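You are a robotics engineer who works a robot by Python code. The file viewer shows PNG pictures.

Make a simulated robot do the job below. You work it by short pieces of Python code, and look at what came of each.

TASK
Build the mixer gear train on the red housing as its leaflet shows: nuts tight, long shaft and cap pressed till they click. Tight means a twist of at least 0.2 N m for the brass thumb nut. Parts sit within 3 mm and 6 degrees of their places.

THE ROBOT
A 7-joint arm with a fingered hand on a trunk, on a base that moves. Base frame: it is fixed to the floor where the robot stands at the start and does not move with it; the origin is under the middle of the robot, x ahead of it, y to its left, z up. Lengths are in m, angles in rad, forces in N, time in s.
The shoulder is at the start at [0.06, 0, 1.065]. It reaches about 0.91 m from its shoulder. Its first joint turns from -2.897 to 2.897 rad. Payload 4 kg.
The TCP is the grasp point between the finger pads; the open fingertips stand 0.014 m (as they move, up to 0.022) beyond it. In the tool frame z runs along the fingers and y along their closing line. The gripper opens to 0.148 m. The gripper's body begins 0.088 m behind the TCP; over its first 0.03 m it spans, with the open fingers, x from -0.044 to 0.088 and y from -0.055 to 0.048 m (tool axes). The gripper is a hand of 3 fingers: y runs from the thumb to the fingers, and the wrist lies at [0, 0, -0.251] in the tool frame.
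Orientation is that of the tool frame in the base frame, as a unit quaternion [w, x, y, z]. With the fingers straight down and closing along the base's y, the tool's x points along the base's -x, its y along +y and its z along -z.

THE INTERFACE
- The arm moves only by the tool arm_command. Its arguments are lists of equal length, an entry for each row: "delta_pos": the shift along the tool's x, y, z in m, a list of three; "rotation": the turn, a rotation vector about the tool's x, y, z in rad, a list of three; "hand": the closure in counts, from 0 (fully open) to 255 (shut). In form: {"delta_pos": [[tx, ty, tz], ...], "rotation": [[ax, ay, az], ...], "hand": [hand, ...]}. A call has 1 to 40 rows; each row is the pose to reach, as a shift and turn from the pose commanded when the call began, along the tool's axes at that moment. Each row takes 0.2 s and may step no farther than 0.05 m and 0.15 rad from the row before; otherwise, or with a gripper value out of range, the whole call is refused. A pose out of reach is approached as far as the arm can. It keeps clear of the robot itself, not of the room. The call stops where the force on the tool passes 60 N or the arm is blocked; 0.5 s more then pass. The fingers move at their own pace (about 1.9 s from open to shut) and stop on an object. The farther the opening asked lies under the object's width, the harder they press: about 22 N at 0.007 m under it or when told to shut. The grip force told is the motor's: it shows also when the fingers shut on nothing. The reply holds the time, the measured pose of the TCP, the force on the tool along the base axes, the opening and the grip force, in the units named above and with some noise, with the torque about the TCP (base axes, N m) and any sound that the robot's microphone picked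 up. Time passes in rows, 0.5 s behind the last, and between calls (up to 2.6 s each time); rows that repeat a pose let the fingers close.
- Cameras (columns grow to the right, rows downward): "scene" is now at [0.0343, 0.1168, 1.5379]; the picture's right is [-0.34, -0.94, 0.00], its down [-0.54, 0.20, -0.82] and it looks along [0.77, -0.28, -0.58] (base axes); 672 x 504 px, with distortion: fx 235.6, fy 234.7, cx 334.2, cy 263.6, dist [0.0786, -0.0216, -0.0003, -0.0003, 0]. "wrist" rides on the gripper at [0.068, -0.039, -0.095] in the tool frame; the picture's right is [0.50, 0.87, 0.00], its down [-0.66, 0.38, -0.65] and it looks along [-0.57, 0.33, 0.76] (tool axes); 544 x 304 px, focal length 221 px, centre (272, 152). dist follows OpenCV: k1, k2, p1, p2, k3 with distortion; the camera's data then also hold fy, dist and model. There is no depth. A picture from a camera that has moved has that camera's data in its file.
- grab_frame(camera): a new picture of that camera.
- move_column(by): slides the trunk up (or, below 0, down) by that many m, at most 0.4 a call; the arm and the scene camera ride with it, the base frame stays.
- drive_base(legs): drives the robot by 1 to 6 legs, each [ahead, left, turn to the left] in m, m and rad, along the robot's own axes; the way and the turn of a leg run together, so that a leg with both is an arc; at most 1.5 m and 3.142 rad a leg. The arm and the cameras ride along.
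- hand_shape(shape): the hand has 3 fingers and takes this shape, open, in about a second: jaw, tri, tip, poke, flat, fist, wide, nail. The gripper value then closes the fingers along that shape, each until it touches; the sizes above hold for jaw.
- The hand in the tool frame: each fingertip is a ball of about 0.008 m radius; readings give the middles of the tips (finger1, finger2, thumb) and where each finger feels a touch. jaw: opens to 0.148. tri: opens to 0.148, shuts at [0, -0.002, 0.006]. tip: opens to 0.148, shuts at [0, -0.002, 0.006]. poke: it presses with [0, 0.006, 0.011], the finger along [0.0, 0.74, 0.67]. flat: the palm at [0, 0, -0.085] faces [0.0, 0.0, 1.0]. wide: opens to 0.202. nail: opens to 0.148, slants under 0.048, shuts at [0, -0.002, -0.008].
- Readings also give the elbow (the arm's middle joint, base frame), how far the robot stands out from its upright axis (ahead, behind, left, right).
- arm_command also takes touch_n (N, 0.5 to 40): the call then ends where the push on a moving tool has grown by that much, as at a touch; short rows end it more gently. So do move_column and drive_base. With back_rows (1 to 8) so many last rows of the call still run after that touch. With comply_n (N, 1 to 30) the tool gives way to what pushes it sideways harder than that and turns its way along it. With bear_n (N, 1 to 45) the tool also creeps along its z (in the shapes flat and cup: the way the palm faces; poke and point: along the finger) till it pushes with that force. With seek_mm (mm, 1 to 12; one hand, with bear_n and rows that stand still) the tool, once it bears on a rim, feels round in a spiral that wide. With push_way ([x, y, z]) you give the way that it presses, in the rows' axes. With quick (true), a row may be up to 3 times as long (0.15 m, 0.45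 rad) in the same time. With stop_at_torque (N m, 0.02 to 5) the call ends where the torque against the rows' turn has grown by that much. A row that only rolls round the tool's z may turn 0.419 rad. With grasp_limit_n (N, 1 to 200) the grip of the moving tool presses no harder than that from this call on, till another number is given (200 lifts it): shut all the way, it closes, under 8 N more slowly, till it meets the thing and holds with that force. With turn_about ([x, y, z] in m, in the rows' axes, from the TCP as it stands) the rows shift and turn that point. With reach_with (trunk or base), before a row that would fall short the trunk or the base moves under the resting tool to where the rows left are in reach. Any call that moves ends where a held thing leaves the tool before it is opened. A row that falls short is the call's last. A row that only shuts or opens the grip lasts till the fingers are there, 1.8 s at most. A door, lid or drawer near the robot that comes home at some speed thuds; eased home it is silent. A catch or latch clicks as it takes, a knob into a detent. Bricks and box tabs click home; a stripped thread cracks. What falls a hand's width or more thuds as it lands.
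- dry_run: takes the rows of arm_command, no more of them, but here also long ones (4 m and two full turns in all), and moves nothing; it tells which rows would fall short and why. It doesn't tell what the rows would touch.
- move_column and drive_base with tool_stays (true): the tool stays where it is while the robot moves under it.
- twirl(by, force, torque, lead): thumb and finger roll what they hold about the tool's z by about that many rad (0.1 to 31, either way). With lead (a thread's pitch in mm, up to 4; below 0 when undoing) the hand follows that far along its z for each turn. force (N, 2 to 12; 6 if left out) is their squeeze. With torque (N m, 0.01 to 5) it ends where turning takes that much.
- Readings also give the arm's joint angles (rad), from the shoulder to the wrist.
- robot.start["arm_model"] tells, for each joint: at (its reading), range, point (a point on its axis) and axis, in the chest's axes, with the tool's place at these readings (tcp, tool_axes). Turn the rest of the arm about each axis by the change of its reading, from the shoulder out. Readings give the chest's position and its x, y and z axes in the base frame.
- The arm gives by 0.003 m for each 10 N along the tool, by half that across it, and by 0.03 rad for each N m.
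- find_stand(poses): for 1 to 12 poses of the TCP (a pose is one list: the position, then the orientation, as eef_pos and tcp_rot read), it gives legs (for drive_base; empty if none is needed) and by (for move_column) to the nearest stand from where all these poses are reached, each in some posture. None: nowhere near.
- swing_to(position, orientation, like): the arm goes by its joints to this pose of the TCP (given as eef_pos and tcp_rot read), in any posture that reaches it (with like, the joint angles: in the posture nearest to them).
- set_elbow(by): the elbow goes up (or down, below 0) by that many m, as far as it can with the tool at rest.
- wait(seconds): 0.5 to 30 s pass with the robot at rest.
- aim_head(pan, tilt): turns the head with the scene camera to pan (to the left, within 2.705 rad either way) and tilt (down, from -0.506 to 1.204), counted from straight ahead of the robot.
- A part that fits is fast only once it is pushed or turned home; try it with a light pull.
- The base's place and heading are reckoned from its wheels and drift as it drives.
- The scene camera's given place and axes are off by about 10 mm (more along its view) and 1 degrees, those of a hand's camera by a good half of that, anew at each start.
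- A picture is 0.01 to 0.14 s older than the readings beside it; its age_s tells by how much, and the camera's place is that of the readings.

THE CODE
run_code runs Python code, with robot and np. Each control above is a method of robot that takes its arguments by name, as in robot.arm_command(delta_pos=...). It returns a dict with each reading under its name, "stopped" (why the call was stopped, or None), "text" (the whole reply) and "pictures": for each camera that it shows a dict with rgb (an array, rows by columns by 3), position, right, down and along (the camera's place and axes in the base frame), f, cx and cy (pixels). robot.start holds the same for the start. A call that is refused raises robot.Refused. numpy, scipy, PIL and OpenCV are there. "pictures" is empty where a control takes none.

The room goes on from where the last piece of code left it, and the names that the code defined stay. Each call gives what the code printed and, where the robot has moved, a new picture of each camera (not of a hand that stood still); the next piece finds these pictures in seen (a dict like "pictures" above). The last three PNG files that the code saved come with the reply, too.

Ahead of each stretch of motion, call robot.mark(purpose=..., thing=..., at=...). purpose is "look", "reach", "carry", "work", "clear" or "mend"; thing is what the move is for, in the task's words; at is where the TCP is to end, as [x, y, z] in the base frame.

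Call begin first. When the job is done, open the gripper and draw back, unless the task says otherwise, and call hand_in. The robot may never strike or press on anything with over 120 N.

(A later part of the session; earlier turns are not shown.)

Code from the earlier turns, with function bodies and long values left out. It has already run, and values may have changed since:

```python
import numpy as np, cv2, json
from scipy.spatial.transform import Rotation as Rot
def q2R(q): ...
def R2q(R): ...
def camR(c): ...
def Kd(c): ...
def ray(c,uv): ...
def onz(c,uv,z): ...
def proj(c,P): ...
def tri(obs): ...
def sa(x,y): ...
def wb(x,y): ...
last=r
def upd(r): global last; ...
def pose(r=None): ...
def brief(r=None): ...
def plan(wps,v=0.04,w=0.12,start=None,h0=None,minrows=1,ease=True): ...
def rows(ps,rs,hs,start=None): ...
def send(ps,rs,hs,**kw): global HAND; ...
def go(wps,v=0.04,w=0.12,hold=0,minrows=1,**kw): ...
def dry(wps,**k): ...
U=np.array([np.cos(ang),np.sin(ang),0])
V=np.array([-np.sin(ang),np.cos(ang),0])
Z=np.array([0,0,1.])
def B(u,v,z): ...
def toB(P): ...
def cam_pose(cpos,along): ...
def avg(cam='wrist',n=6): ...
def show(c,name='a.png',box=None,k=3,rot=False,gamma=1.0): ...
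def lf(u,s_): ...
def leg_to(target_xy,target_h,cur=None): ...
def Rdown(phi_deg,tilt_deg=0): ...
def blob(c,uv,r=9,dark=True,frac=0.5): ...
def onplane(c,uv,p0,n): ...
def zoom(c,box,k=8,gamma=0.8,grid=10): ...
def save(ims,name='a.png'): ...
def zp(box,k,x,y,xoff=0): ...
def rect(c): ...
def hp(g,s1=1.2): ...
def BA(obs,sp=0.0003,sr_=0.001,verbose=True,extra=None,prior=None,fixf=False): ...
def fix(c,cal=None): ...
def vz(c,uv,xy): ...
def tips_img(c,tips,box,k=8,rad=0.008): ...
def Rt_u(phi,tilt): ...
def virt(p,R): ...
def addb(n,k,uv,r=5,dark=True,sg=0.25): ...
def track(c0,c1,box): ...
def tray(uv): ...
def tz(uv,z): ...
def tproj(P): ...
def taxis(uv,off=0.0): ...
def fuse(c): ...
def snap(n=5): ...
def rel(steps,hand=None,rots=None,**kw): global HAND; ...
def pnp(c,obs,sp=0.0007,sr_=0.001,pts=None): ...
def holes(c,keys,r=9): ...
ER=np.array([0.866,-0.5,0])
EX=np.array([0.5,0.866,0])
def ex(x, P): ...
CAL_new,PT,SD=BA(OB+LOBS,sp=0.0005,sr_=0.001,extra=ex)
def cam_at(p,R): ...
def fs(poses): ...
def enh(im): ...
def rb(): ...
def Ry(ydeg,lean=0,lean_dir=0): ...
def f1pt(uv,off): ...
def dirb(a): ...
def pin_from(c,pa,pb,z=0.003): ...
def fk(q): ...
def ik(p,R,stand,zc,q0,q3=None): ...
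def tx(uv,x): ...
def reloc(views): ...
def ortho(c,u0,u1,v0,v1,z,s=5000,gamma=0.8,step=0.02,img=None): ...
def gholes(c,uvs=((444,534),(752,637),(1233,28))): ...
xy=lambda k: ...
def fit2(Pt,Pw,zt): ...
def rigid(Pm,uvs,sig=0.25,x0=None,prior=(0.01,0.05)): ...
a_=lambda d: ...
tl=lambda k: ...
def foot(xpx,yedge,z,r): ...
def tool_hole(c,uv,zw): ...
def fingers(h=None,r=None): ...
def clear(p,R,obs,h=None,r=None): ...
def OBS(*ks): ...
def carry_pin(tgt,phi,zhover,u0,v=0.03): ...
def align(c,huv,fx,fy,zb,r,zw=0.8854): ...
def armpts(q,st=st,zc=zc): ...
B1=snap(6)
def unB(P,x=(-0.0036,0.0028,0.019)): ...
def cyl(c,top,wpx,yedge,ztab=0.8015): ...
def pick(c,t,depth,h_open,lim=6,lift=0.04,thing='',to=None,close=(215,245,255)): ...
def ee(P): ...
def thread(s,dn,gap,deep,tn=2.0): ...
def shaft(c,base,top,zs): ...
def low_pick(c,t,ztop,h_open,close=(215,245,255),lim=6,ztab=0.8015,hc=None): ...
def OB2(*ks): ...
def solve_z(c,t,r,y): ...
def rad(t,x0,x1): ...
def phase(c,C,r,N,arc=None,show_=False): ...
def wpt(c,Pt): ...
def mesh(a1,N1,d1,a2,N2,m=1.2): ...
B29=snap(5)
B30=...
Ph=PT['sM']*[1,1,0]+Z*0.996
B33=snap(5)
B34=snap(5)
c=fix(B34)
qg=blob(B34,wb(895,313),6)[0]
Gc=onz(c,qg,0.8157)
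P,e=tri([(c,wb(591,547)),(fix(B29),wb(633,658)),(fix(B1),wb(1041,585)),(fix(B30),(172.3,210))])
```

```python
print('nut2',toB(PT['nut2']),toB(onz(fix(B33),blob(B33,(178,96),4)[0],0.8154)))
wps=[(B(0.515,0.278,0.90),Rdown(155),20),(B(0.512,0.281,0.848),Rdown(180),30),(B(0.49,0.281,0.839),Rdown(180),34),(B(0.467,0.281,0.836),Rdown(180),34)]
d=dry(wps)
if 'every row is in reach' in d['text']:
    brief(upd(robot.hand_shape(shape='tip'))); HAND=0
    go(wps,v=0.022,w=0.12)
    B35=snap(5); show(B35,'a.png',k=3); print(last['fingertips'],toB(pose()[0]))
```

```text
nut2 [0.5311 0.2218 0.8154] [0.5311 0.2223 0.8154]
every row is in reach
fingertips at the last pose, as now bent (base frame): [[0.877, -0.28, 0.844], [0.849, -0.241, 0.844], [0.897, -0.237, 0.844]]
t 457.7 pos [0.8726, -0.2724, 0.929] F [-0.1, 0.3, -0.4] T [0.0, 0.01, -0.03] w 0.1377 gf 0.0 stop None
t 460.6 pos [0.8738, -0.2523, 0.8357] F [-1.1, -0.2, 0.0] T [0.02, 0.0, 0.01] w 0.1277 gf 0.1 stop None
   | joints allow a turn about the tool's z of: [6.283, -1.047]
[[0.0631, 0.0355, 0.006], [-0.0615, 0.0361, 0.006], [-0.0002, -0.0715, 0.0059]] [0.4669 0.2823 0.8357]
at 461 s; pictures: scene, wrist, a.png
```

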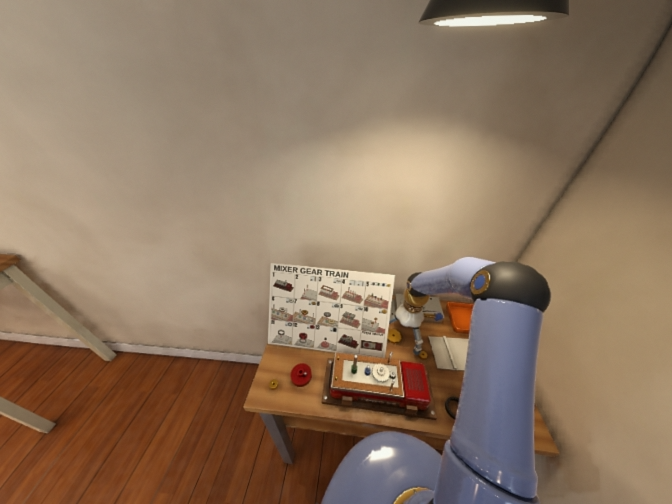

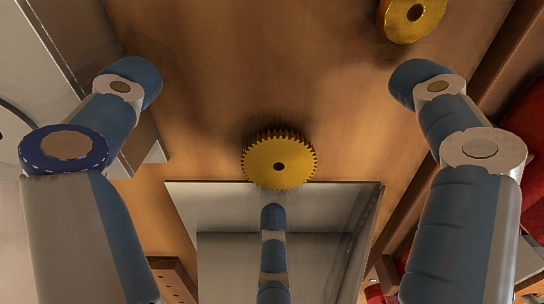

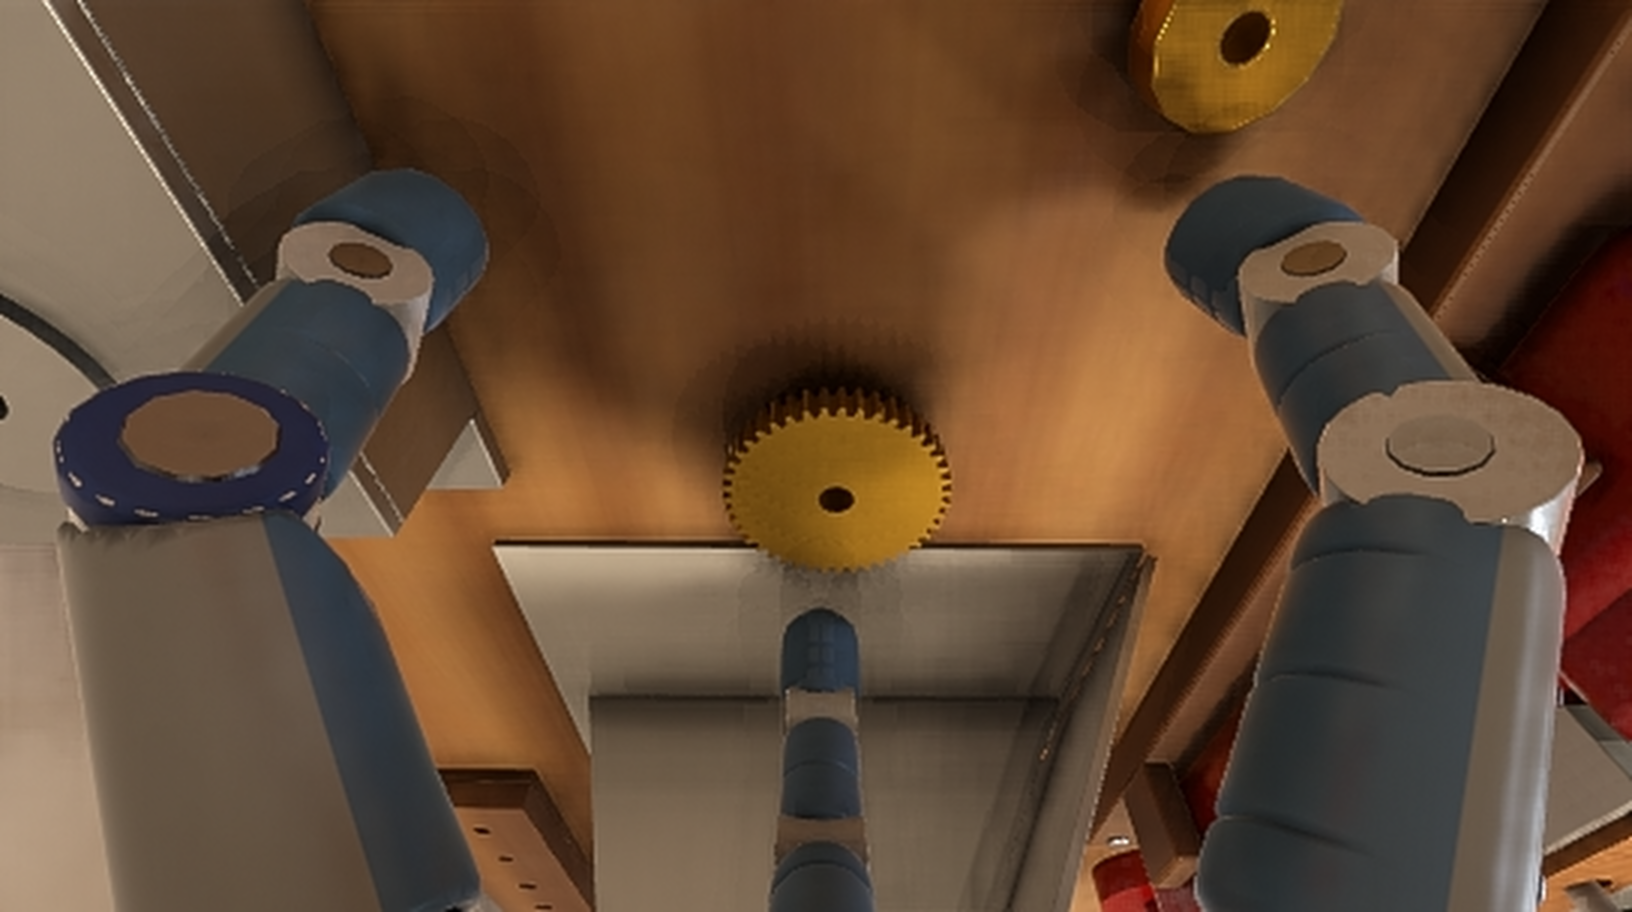

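```python
dn=B35['tR'].T@-Z
t=tool_hole(B35,blob(B35,wb(836,499),8)[0],0.8157); print(ee(t), ee(np.array(last['fingertips'][1])))
print('nut',ee(tool_hole(B35,wb(1246,38),0.8154)),'f1',ee(np.array(last['fingertips'][0])))
s=EX*(t@EX+0.0003); D=t[2]+0.0012-0.0058
rel([s+dn*0.005,s+dn*0.010,s+dn*(D-0.001),s+dn*D],touch_n=3)
if not last['stopped']:
    hs=[44,54,64,74,84,94,104,114,124]
    rel([dn*0]*6+[dn*0.001,dn*0.002,dn*0.0025],hand=hs,grasp_limit_n=9)
B36=snap(4); show(B36,'a.png',k=3); print(last['fingertips'],toB(pose()[0]))
```

```text
ER -35.20 EX 3.28 z 19.65 ER -71.31 EX 0.51 z 6.00
nut ER 62.33 EX 62.04 z 20.13 f1 ER 36.89 EX 62.29 z 6.00
t 461.7 pos [0.8716, -0.2566, 0.8201] F [-0.7, 0.2, 0.7] T [-0.01, -0.03, 0.02] w 0.1277 gf 0.1 stop None
   | joints allow a turn about the tool's z of: [6.283, -1.047]
t 465.0 pos [0.8725, -0.2561, 0.8181] F [-0.7, 0.6, 0.1] T [-0.03, -0.01, 0.0] w 0.0746 gf 0.1 stop None
   | joints allow a turn about the tool's z of: [6.283, -1.047]
[[0.0389, 0.0227, 0.0065], [-0.0391, 0.0225, 0.0063], [0.0003, -0.0458, 0.0067]] [0.4674 0.2783 0.8181]
at 465 s; pictures: scene, wrist, a.png
```

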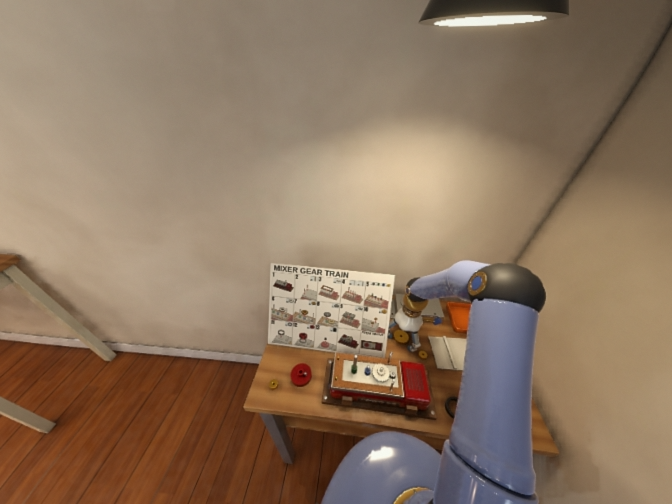

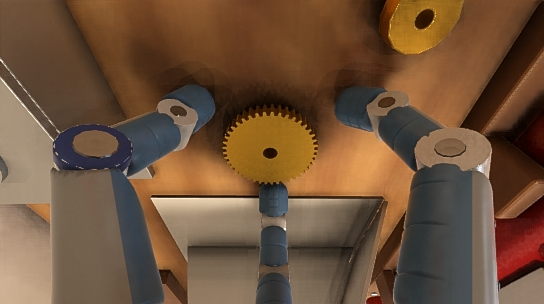

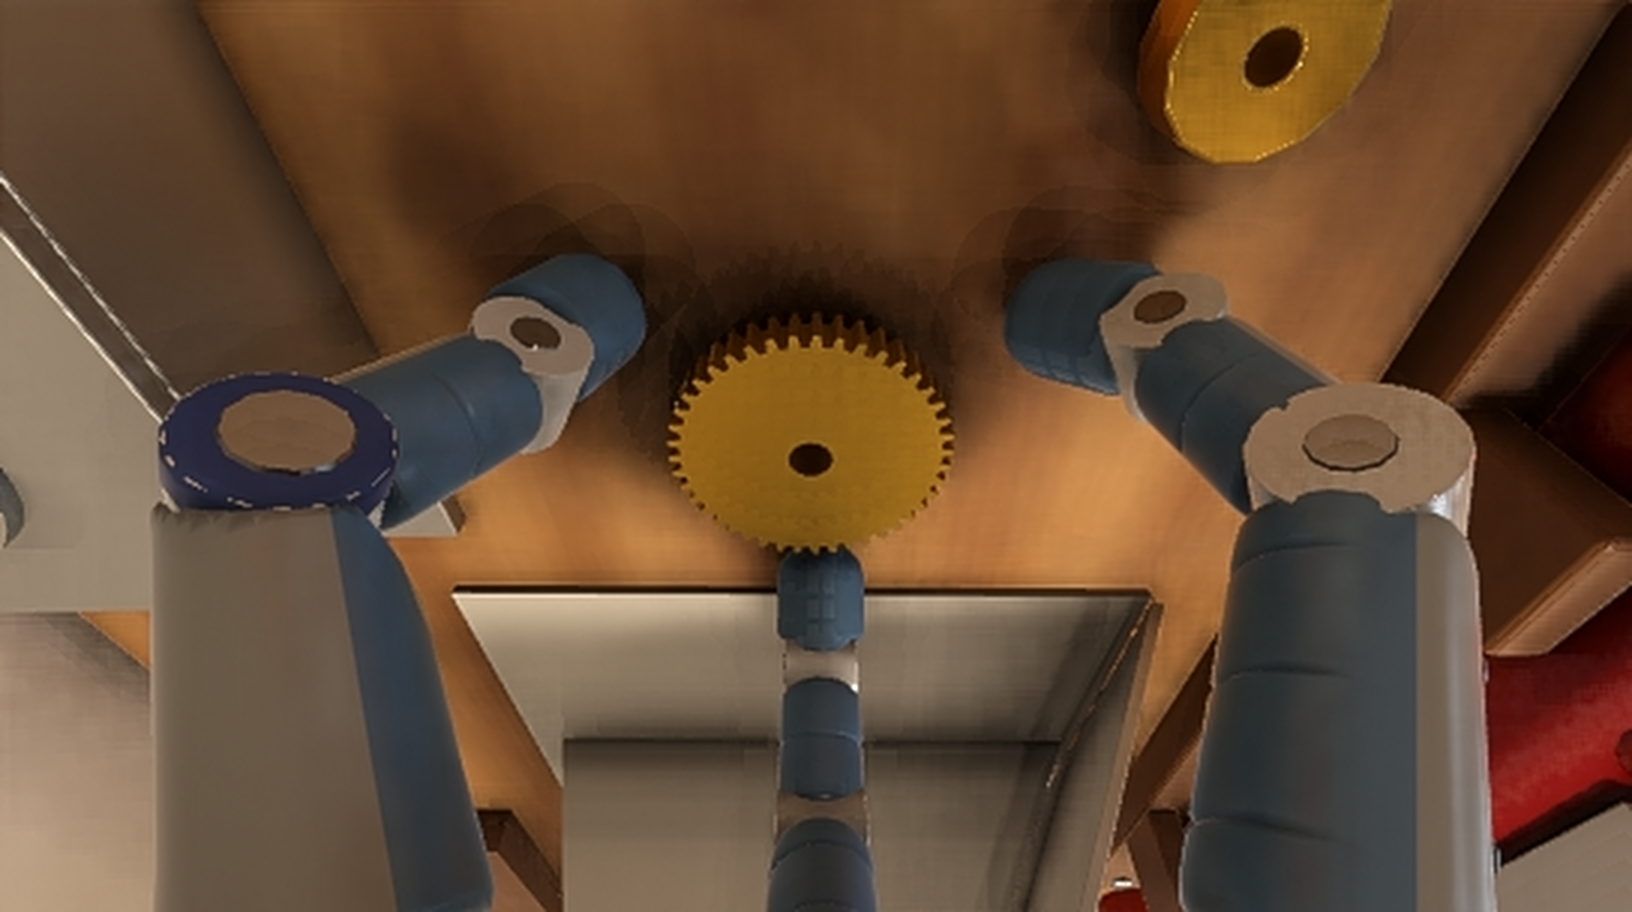

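```python
rel([[0,0,0]]*5,hand=[140,156,172,200,210],grasp_limit_n=12)
B37=snap(3); print(last['fingertips'])
rel([-dn*0.004-ER*0.0,-dn*0.011+ER*0.003,-dn*0.02+ER*0.01])
B38=snap(3); print(last['fingertips'])
save([zoom(c_,(200,80,350,190),6,0.8) for c_ in (B37,B38)],'a.png')
```

```text
t 466.8 pos [0.8727, -0.2559, 0.8177] F [0.4, 0.1, 1.6] T [0.01, -0.07, 0.02] w 0.0529 gf 11.4 stop None
   | mean force: [0.0, 0.05, 0.04]
   | touch: [[0.021, 0.0118, 0.0037], [-0.0219, 0.0131, 0.0039], [-0.0008, -0.0276, 0.0053]]
   | joints allow a turn about the tool's z of: [6.283, -1.047]
[[0.025, 0.0157, 0.0035], [-0.0274, 0.0157, 0.0034], [0.0, -0.0334, 0.0052]]
t 467.8 pos [0.8821, -0.2614, 0.8377] F [0.1, -0.1, -1.6] T [0.02, -0.03, -0.02] w 0.0527 gf 12.4 stop None
   | touch: [[0.0208, 0.0117, 0.0042], [-0.0218, 0.0127, 0.0037], [-0.0012, -0.0278, 0.0052]]
   | joints allow a turn about the tool's z of: [6.283, -1.047]
[[0.0264, 0.015, 0.004], [-0.026, 0.0161, 0.0043], [0.0, -0.0334, 0.0052]]
at 468 s; pictures: scene, wrist, a.png
```

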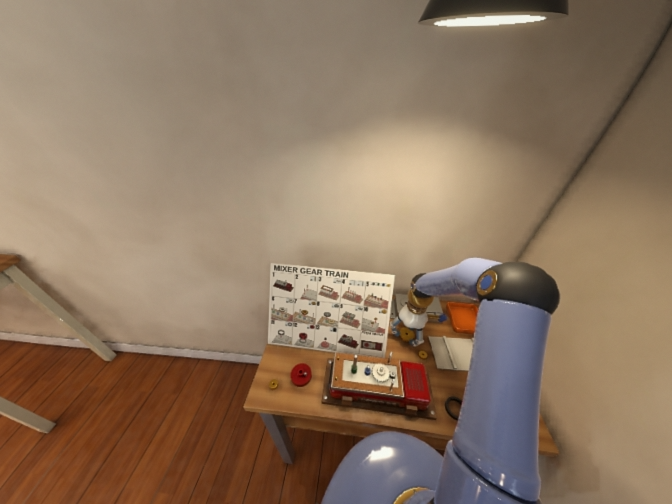

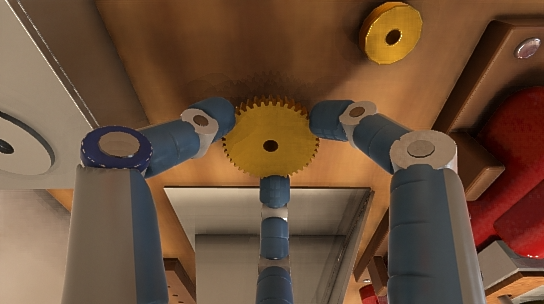

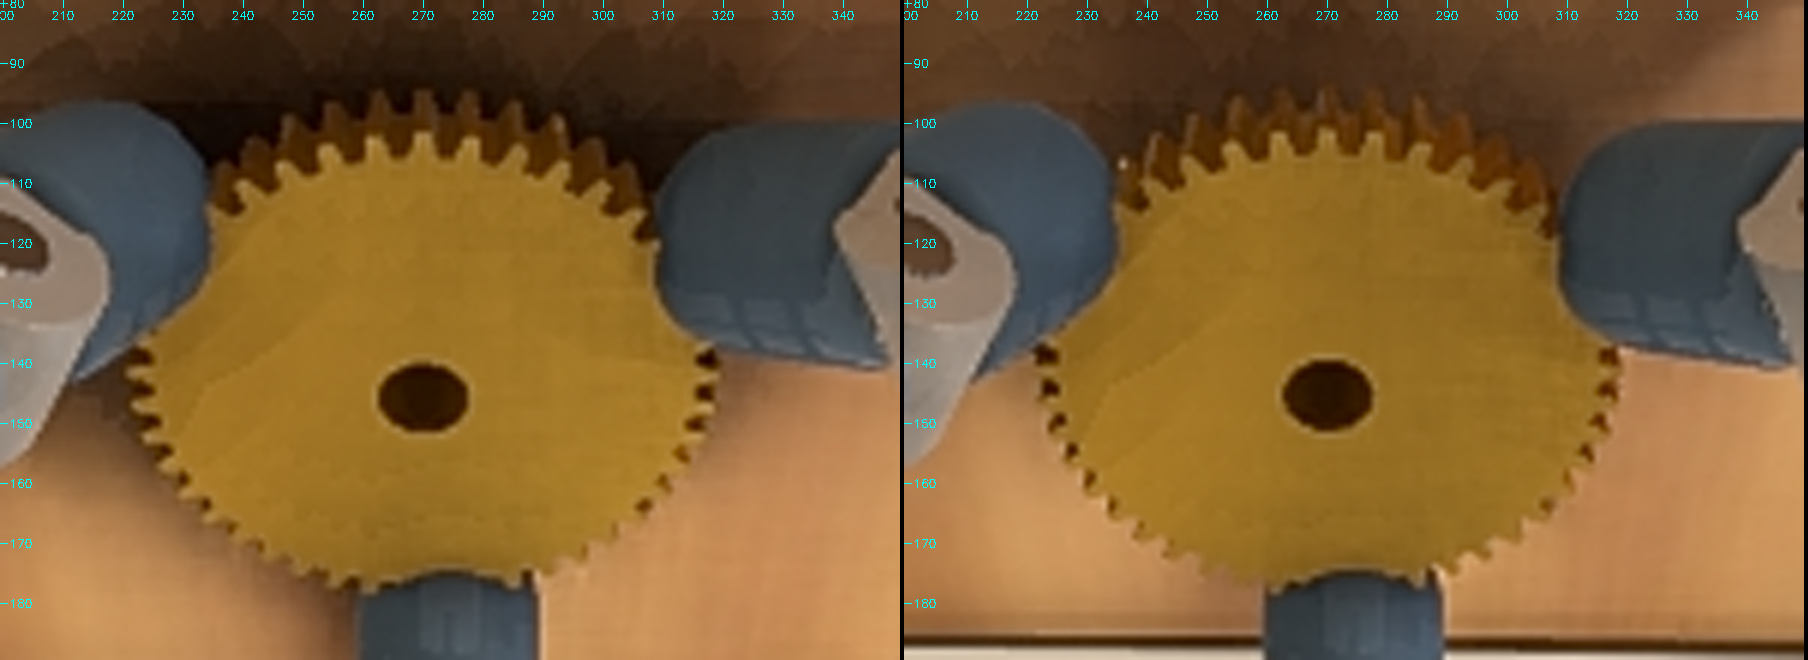

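```python
Gt=np.array([0,-0.0022,0.0055])
RF=Ry(272,68,92); print(RF.T@Z, (RF[:,2]@V),(RF[:,2]@U))
def tcpF(G,R): return G-R@Gt
PF=tcpF(B(0.545,0.340,0.840),RF)
wps=[(B(0.51,0.285,0.875),Ry(255,8,92),None),(B(0.54,0.305,0.885),Ry(272,32,92),None),(PF+Z*0.015-V*0.008,Ry(272,58,92),None),(PF,RF,None)]
d=dry(wps)
st=(*rb()[0],rb()[1]); zc=last['chest position'][2]; q=np.array(last['joint angles']); print(q)
for P,R_,_ in wps+[(tcpF(B(0.545,0.357,0.825),RF),RF,0)]:
    q,e,el,wr=ik(P,R_,st,zc,q,0.1); print(q.round(2),round(e,3),el,wr)
```

```text
[ 0.     -0.9272 -0.3746] 0.9266190392142546 -0.0323582498750656
every row is in reach
fingertips at the last pose, as now bent (base frame): [[0.989, -0.25, 0.825], [0.941, -0.229, 0.824], [0.973, -0.222, 0.869]]
[ 0.312  0.86   0.361  1.658 -0.429  0.702 -2.354]
[ 0.21  0.71  0.11  1.76 -0.1   0.54 -2.93] 0.0 [0.4986 0.0199 1.3529] [0.5113 0.2502 1.1233]
[ 0.34  0.64  0.13  2.04 -0.79 -0.11 -2.63] 0.0 [ 0.5237 -0.0046  1.3701] [0.5446 0.1723 1.0976]
[ 0.19  0.89 -0.11  2.16 -0.37 -0.95 -3.  ] 0.001 [0.5077 0.0561 1.3051] [0.5527 0.1137 0.9879]
[ 0.14  1.06 -0.16  2.11 -0.31 -1.25 -3.  ] 0.001 [0.5016 0.0844 1.2549] [0.5533 0.1018 0.934 ]
[ 0.15  1.11 -0.15  2.03 -0.3  -1.22 -3.  ] 0.001 [0.503  0.0904 1.2393] [0.5533 0.1188 0.919 ]
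at 468 s; pictures: scene, wrist
```

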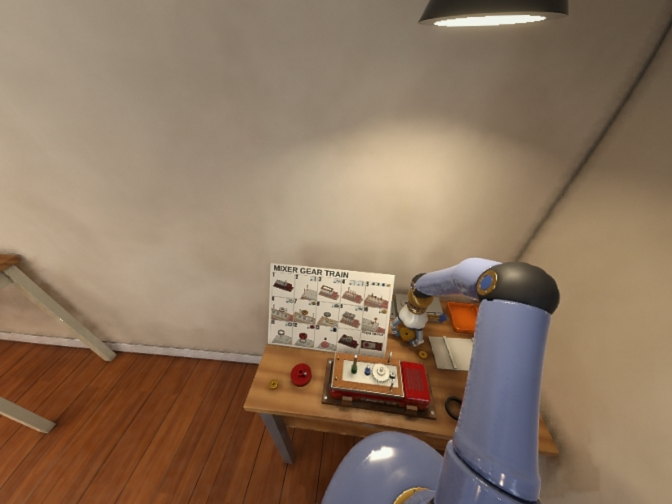

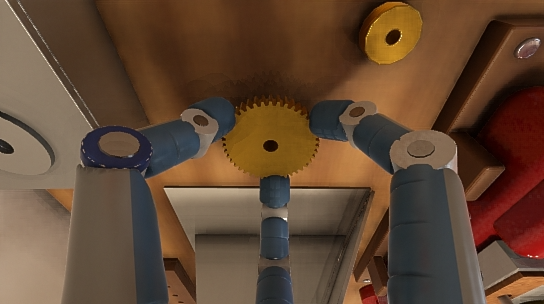

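```python
robot.mark(purpose='mend',thing='brass gear',at=tcpF(B(0.545,0.357,0.825),RF).tolist())
go(wps,v=0.02,w=0.085)
B39=snap(5); show(B39,'a.png',k=3); print(last['fingertips'],toB(pose()[0]),last['joint angles'],toB(last['elbow']))
print(Rot.from_matrix(pose()[1].T@RF).as_rotvec())
S=avg('scene',4); save(zoom(S,(360,270,520,420),6,0.8),'b.png')
```

```text
t 471.7 pos [0.9651, -0.2365, 0.8411] F [0.3, 0.2, -1.7] T [0.01, -0.01, -0.01] w 0.0517 gf 11.8 stop None
   | touch: [[0.0199, 0.0122, 0.0039], [-0.0237, 0.0142, 0.005], [-0.0014, -0.0265, 0.0054]]
   | joints allow a turn about the tool's z of: [6.283, -1.396]
[[0.0252, 0.0147, 0.0044], [-0.0273, 0.0157, 0.0049], [0.0003, -0.0321, 0.0052]] [0.5427 0.3356 0.8411] [-0.166, 1.145, -0.48, 2.119, -0.239, -1.325, -2.709] [0.4161 0.0983 1.2296]
[ 0.0053 -0.0012  0.0075]
at 472 s; pictures: scene, wrist, a.png, b.png
```

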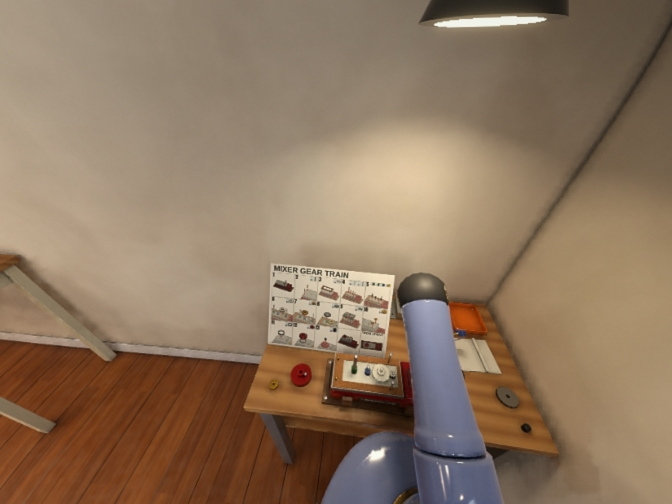

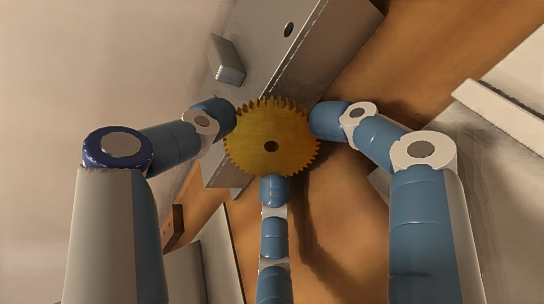

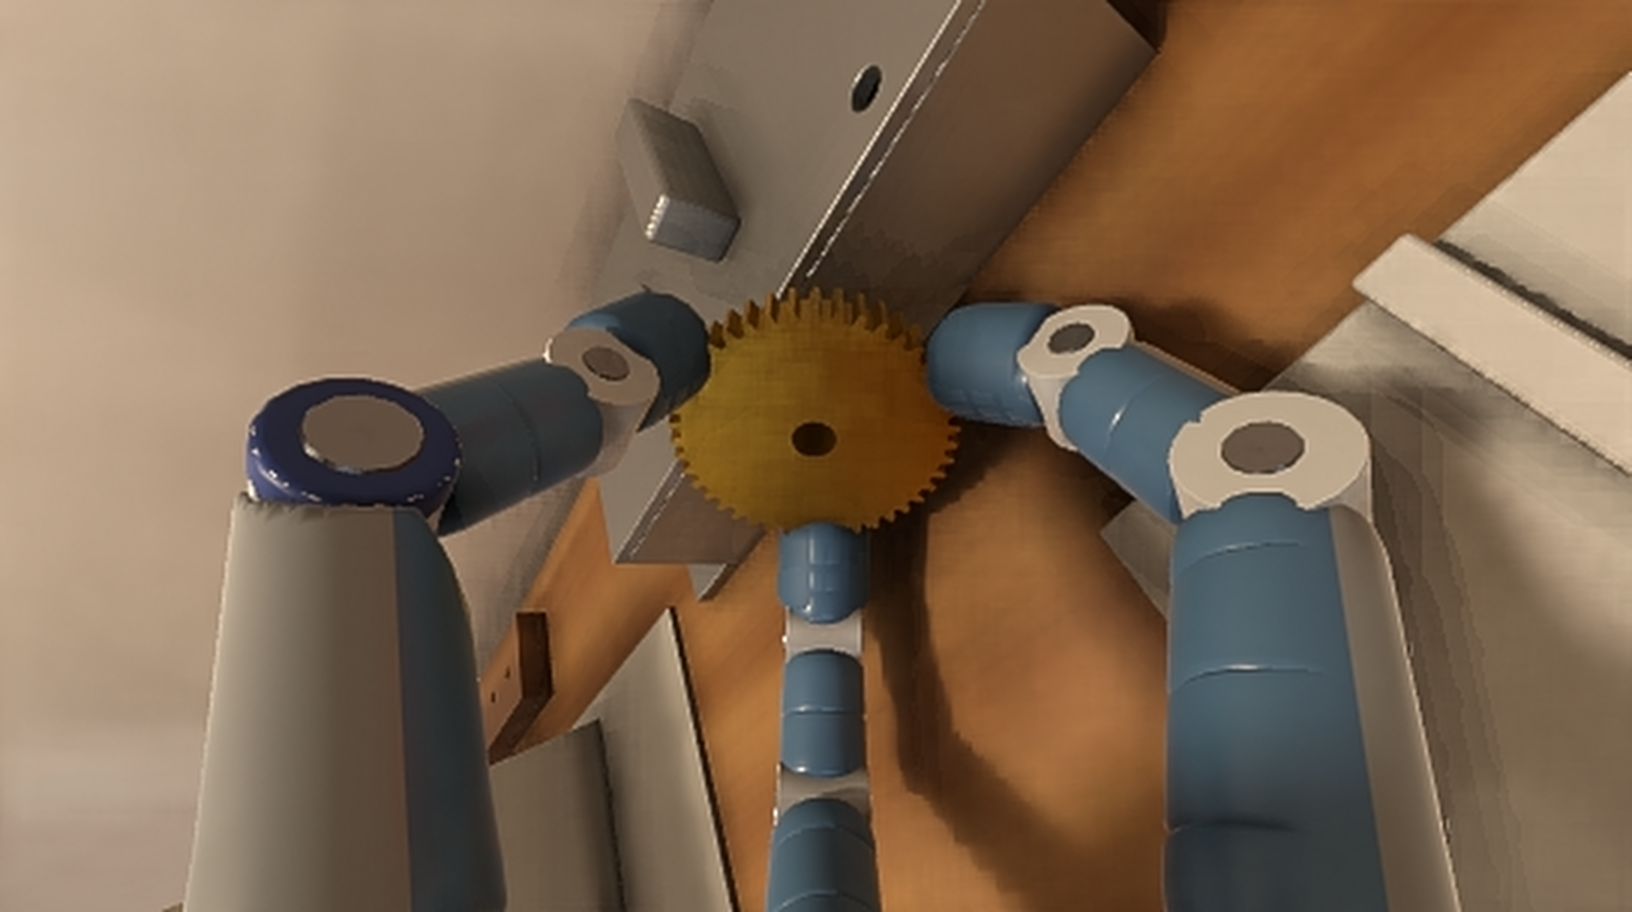

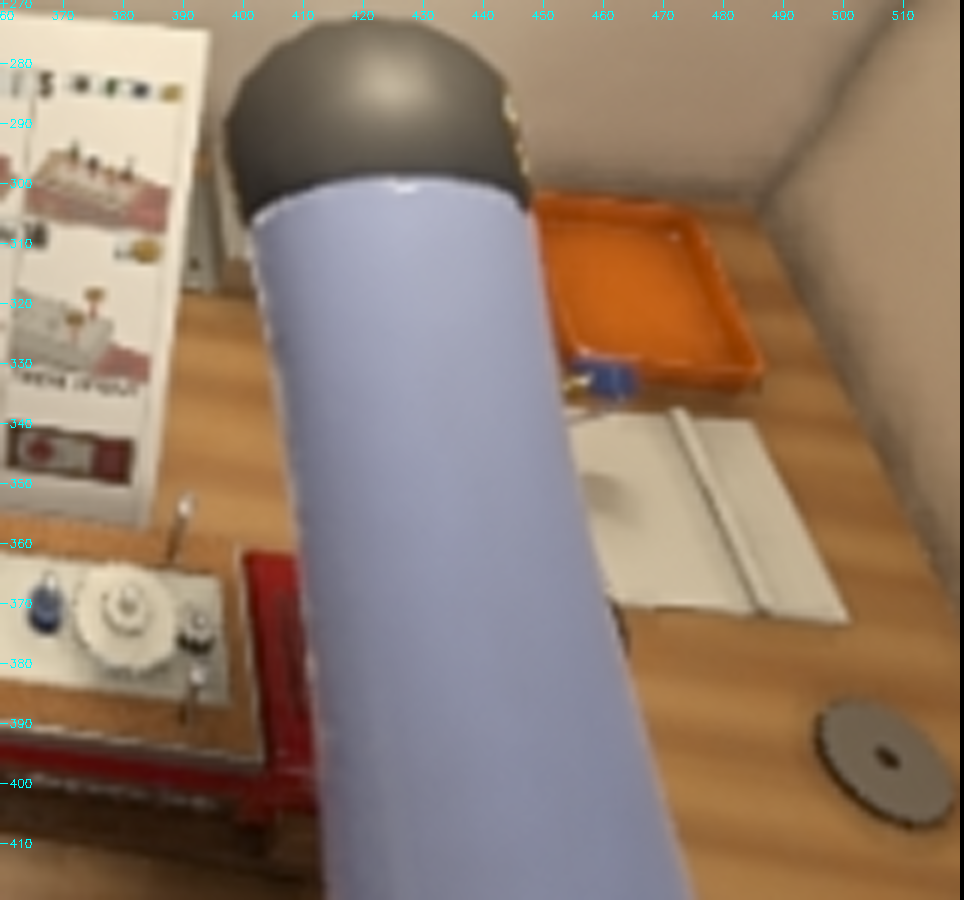

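```python
c=fix(B39)
for q_ in [(1158,52),(1060,174),(962,298),(712,595)]: print(toB(onz(c,wb(*q_),0.80)))
P,e=tri([(c,wb(1158,52)),(fix(B34),wb(290,235))]);print(toB(P),e)
P,e=tri([(c,wb(614,562)),(fix(B34),wb(728,497))]);print(toB(P),e)
P,e=tri([(c,wb(866,89)),(fix(B34),wb(320,362))]);print('stud hole',toB(P),e)
Gw=wpt(B39,np.array([-0.0005,-0.0018,0.0055]));print('gear',toB(Gw))
def relw(vs,**kw):
    R_=pose()[1]; return rel([R_.T@np.array(v_) for v_ in vs],**kw)
```

```text
[0.6216 0.373  0.8   ]
[0.5959 0.3719 0.8   ]
[0.5633 0.3701 0.8   ]
[0.4258 0.3683 0.8   ]
[0.6217 0.3712 0.8037] [0.0012, 0.0012]
[0.4528 0.3649 0.846 ] [0.0003, 0.0003]
stud hole [0.5899 0.3796 0.8466] [0.0007, 0.0007]
gear [0.5427 0.3416 0.8407]
at 472 s; pictures: none, as the robot has not moved
```

```python
F_=RF[:,2]*[1,1,0];F_/=np.linalg.norm(F_)
relw([F_*0.005-Z*0.003,F_*0.0095-Z*0.007]+[F_*0.010-Z*d for d in (0.010,0.012,0.0135,0.015,0.0165,0.018)],touch_n=2.2)
print(toB(pose()[0]))
B40=snap(4); save(zoom(B40,(190,60,370,215),6,0.8),'a.png'); print(last['fingertips'],toB(wpt(B40,np.array([-0.0005,-0.0018,0.0055]))))
```

```text
t 473.7 pos [0.9703, -0.229, 0.8283] F [0.1, -0.4, -0.3] T [0.01, 0.09, 0.01] w 0.0513 gf 12.4 stop stopped in row 7: the force on the tool changed by as much as was asked; the commanded pose now lies on the row's line, as far along as the tool got
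   | touch: [[0.0186, 0.013, 0.0039], [-0.0229, 0.0126, 0.0055], [-0.0012, -0.0272, 0.0051]]
   | joints allow a turn about the tool's z of: [6.283, -1.396]
   | stopped in row 7: the force on the tool changed by as much as was asked; the commanded pose now lies on the row's line, as far along as the tool got
[0.5442 0.3446 0.8283]
[[0.0246, 0.0145, 0.0036], [-0.0273, 0.0157, 0.0049], [0.0003, -0.0321, 0.0052]] [0.5435 0.3514 0.8275]
at 474 s; pictures: scene, wrist, a.png
```

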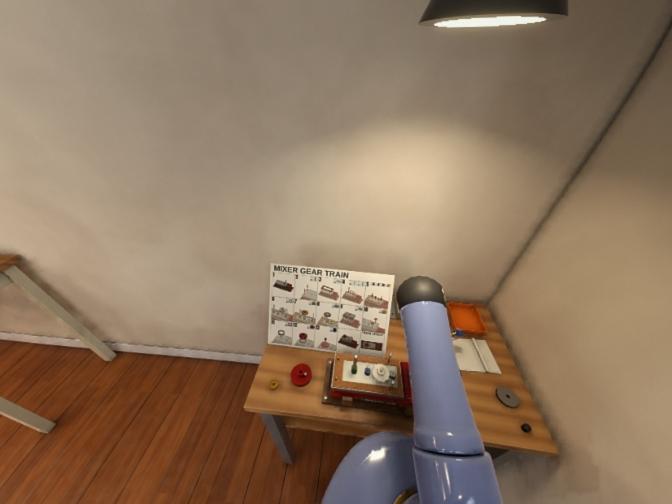

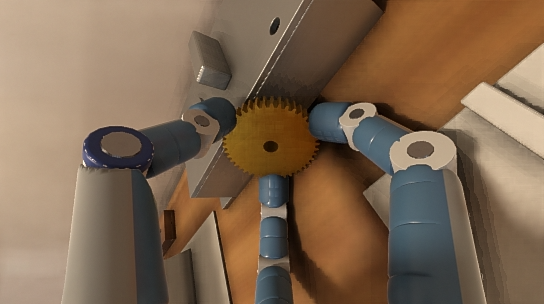

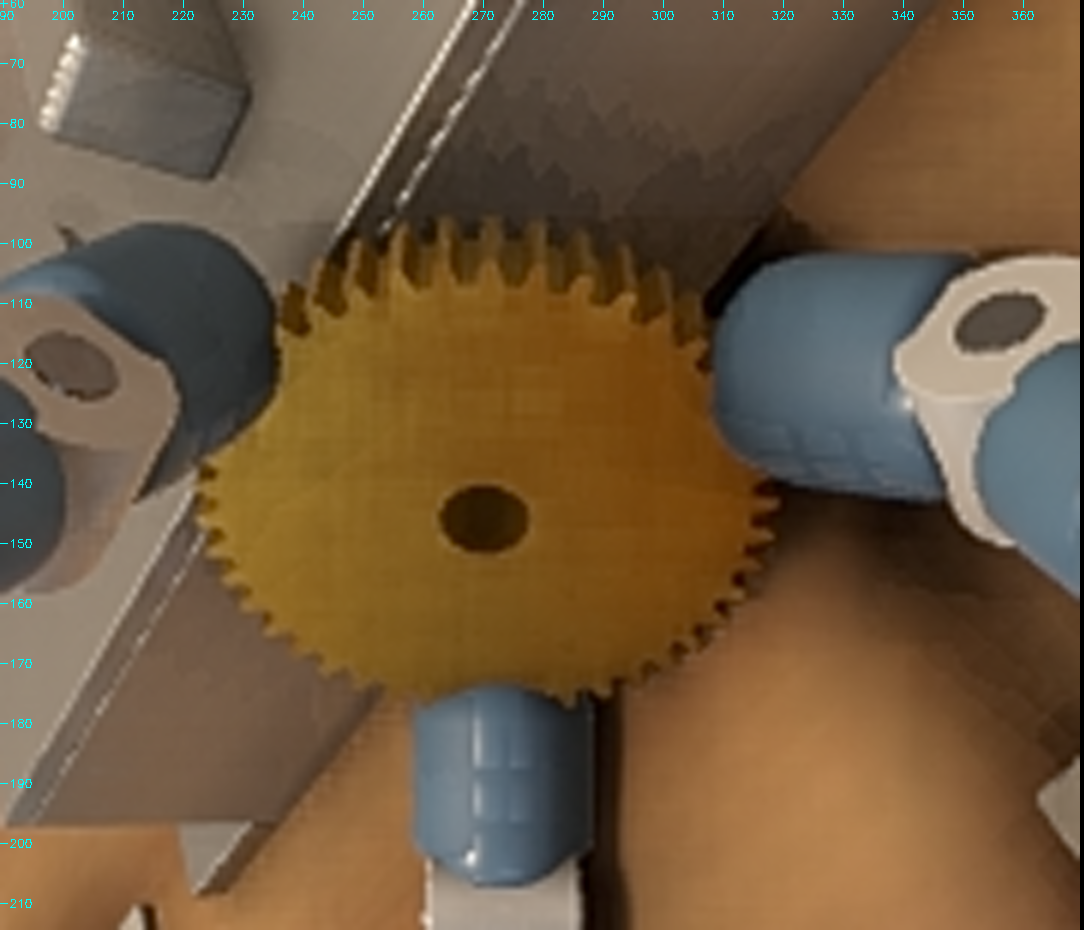

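```python
relw([F_*d+Z*0.0004 for d in (0.001,0.002,0.003,0.004)],touch_n=2)
print(toB(pose()[0]))
B41=snap(2)
zt_=RF[:,2]
relw([Z*0.0005,Z*0.0015,Z*0.0025,Z*0.003,Z*0.003],hand=[178,168,158,152,152])
B42=snap(3)
save([zoom(c_,(190,60,370,215),5,0.8) for c_ in (B41,B42)],'a.png'); print(last['fingertips'])
```

```text
t 475.2 pos [0.9707, -0.2255, 0.8272] F [-0.9, -0.9, 0.5] T [-0.01, 0.1, 0.03] w 0.0507 gf 11.3 stop stopped in row 4: the force on the tool changed by as much as was asked; the commanded pose now lies on the row's line, as far along as the tool got
   | touch: [[0.0195, 0.0127, 0.0053], [-0.0235, 0.014, 0.0054], [-0.001, -0.0266, 0.0053]]
   | joints allow a turn about the tool's z of: [6.283, -1.396]
   | stopped in row 4: the force on the tool changed by as much as was asked; the commanded pose now lies on the row's line, as far along as the tool got
[0.5431 0.348  0.8272]
t 477.1 pos [0.9717, -0.225, 0.8299] F [-0.1, -0.4, 1.0] T [-0.02, -0.02, 0.0] w 0.0593 gf 0.1 stop None
   | joints allow a turn about the tool's z of: [6.283, -1.396]
[[0.0325, 0.0196, 0.0059], [-0.032, 0.0194, 0.0059], [-0.0001, -0.0375, 0.0063]]
at 477 s; pictures: scene, wrist, a.png
```

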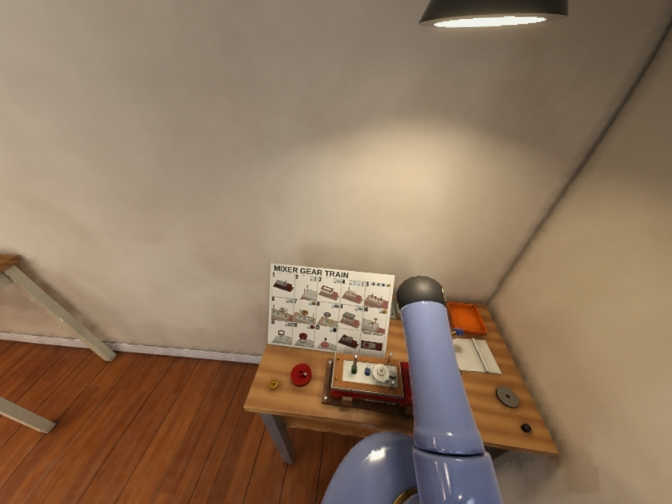

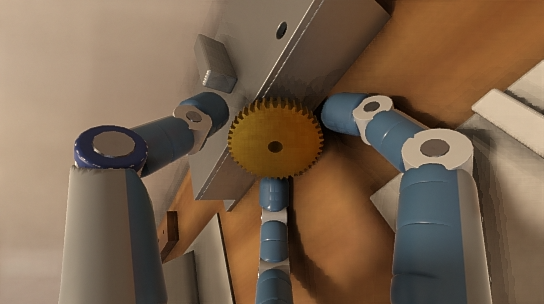

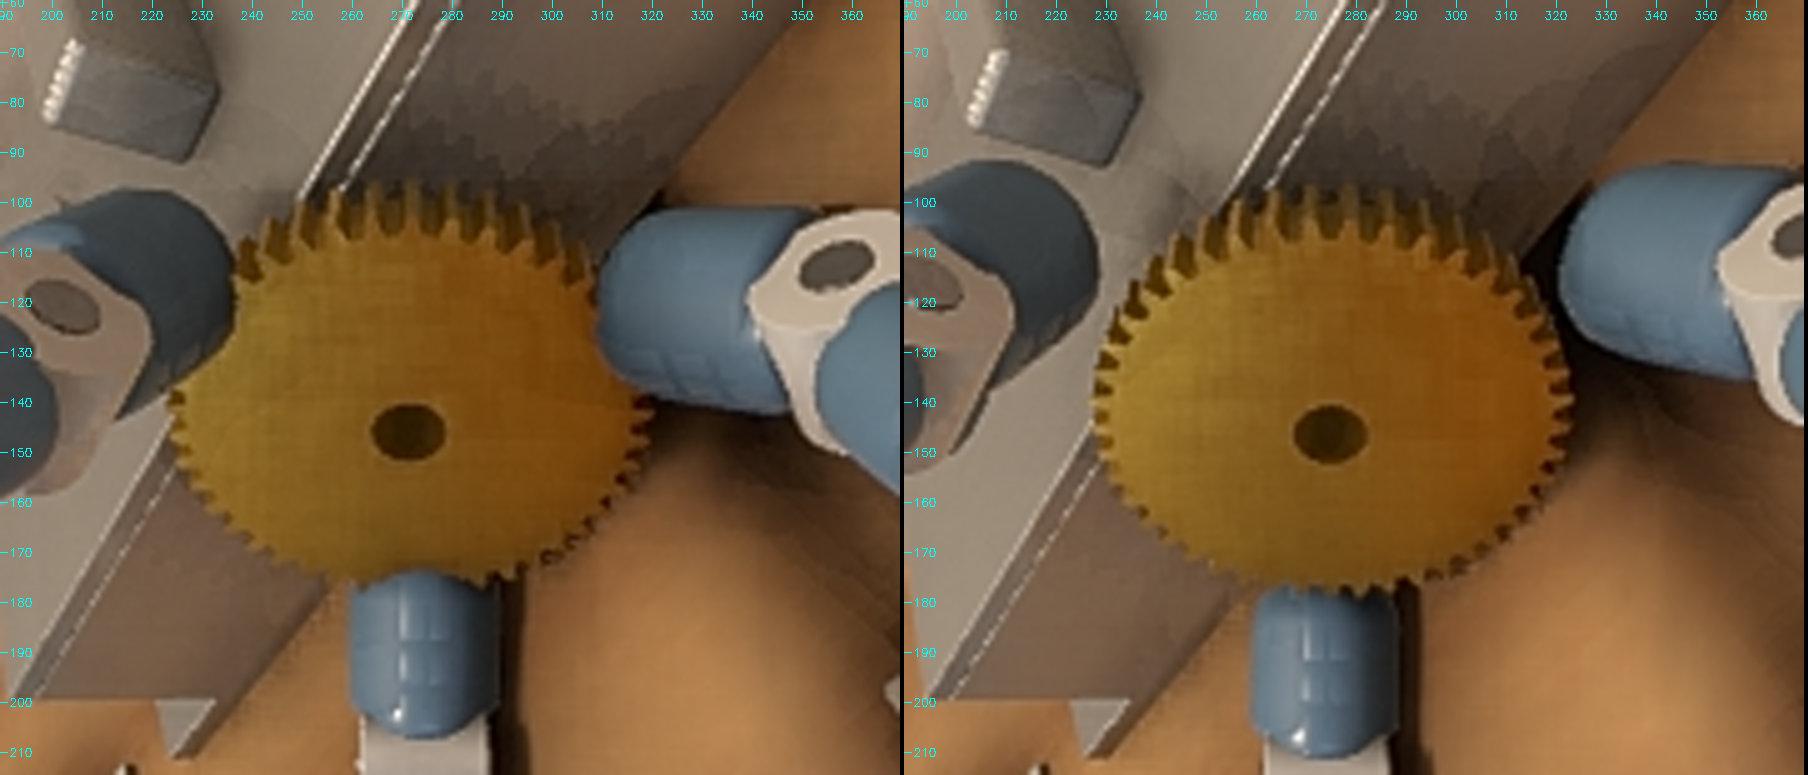

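```python
Gw=wpt(B42,tz(blob(B42,(274.9,146.5),11)[0],0.003)); print('flat face centre',toB(Gw))
top=Gw+0.025*(Z*0.927+F_*0.375); print('top edge',toB(top))
Rv=Rdown(165); th_t=np.array([0,-0.040,0.0155])
Pv=top+F_*0.003+Z*0.008-Rv@th_t; print(toB(Pv))
p0=pose()[0]
wps=[(p0-zt_*0.018+Z*0.002,RF,150),(p0-F_*0.035+Z*0.03,Ry(272,52,92),148),(Pv+Z*0.025-F_*0.012,Ry(252,20,92),146),(Pv+Z*0.008,Ry(228,2,92),145),(Pv,Rv,145)]
d=dry(wps)
if 'every row is in reach' in d['text']:
    go(wps,v=0.02,w=0.1)
    B43=snap(5); show(B43,'a.png',k=3); print(last['fingertips'],toB(pose()[0]),last['joint angles'])
```

```text
flat face centre [0.5412 0.3514 0.8278]
top edge [0.5409 0.3608 0.851 ]
[0.5125 0.3355 0.8745]
every row is in reach
fingertips at the last pose, as now bent (base frame): [[0.93, -0.261, 0.869], [0.908, -0.201, 0.869], [0.972, -0.212, 0.869]]
t 481.3 pos [0.9369, -0.225, 0.8758] F [0.5, -0.2, 0.3] T [0.01, 0.02, 0.03] w 0.0631 gf 0.0 stop None
   | joints allow a turn about the tool's z of: [2.967, -3.491]
[[0.0339, 0.0203, 0.0067], [-0.0343, 0.0199, 0.0058], [0.0005, -0.0383, 0.0059]] [0.5123 0.334  0.8758] [-0.36, 1.072, -0.82, 1.358, -2.327, -1.068, 0.188]
at 481 s; pictures: scene, wrist, a.png
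```

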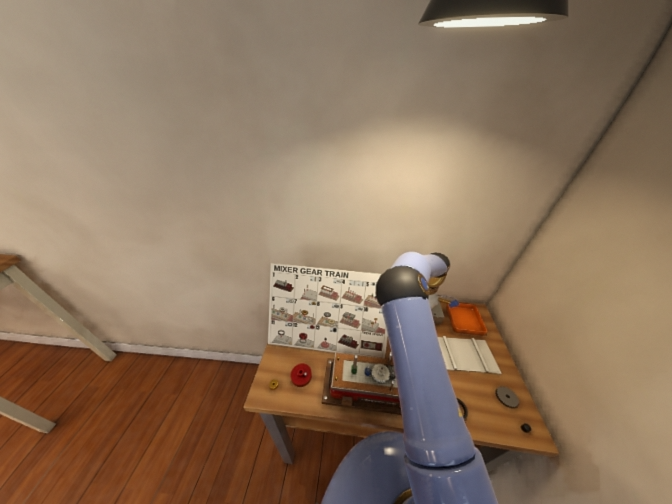

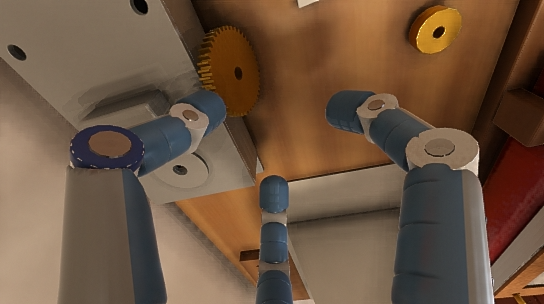

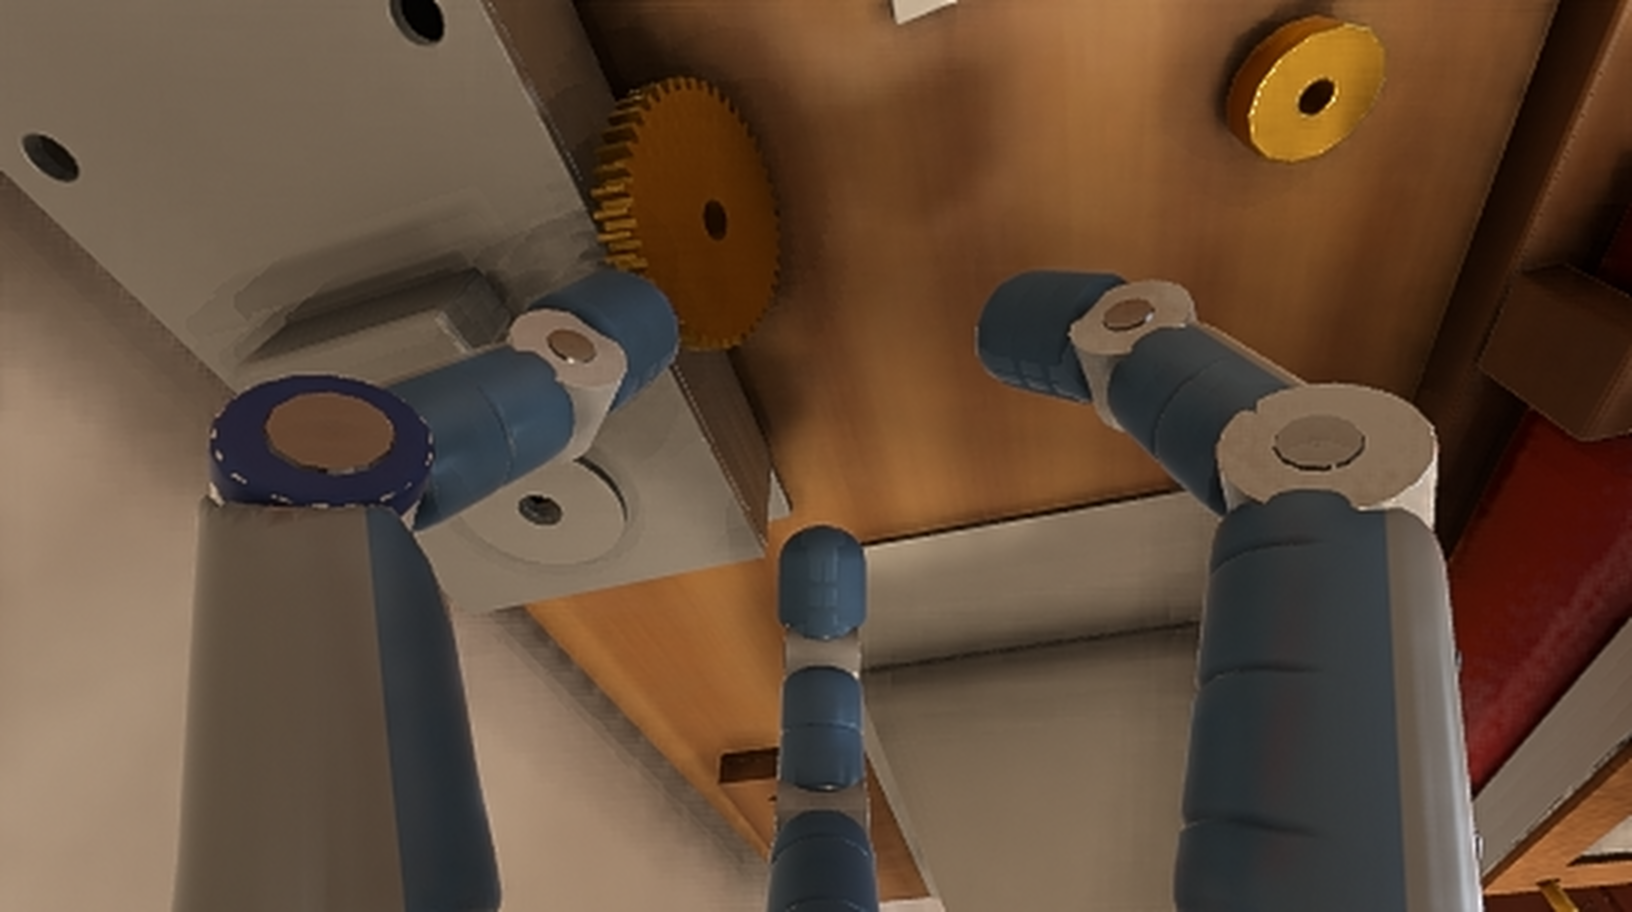

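```python
import inspect
print(pose(), HAND)
print(last['text'])
```

```text
(array([ 0.9369, -0.225 ,  0.8758]), array([[ 0.3386, -0.9409,  0.0003],
       [-0.9409, -0.3386, -0.01  ],
       [ 0.0095,  0.0031, -0.9999]])) 145
t: 481.3
eef_pos: [0.9369, -0.225, 0.8758]
tcp_rot: [0.004, 0.818, -0.575, 0.003]
ft_force: [0.5, -0.2, 0.3]
torque: [0.01, 0.02, 0.03]
gripper_width: 0.0631
gripper_force: 0.0
shape: tip
fingertips: [[0.0339, 0.0203, 0.0067], [-0.0343, 0.0199, 0.0058], [0.0005, -0.0383, 0.0059]]
joint angles: [-0.36, 1.072, -0.82, 1.358, -2.327, -1.068, 0.188]
elbow: [0.695, -0.3944, 1.2597]
joints allow a turn about the tool's z of: [2.967, -3.491]
trunk travel left (down, up): [-0.557, 0.033]
robot x, y, heading: [0.6168, -0.7558, 1.126]
stands out: [0.675, 0.333, 0.336, 0.327]
chest position: [0.6191, -0.7532, 1.1209]
chest axes: [[0.429, 0.9033, -0.0001], [-0.9033, 0.429, -0.0001], [0.0, 0.0001, 1.0]]
head pan, tilt: [0.148, 0.698]
at 481 s; pictures: none, as the robot has not moved
```

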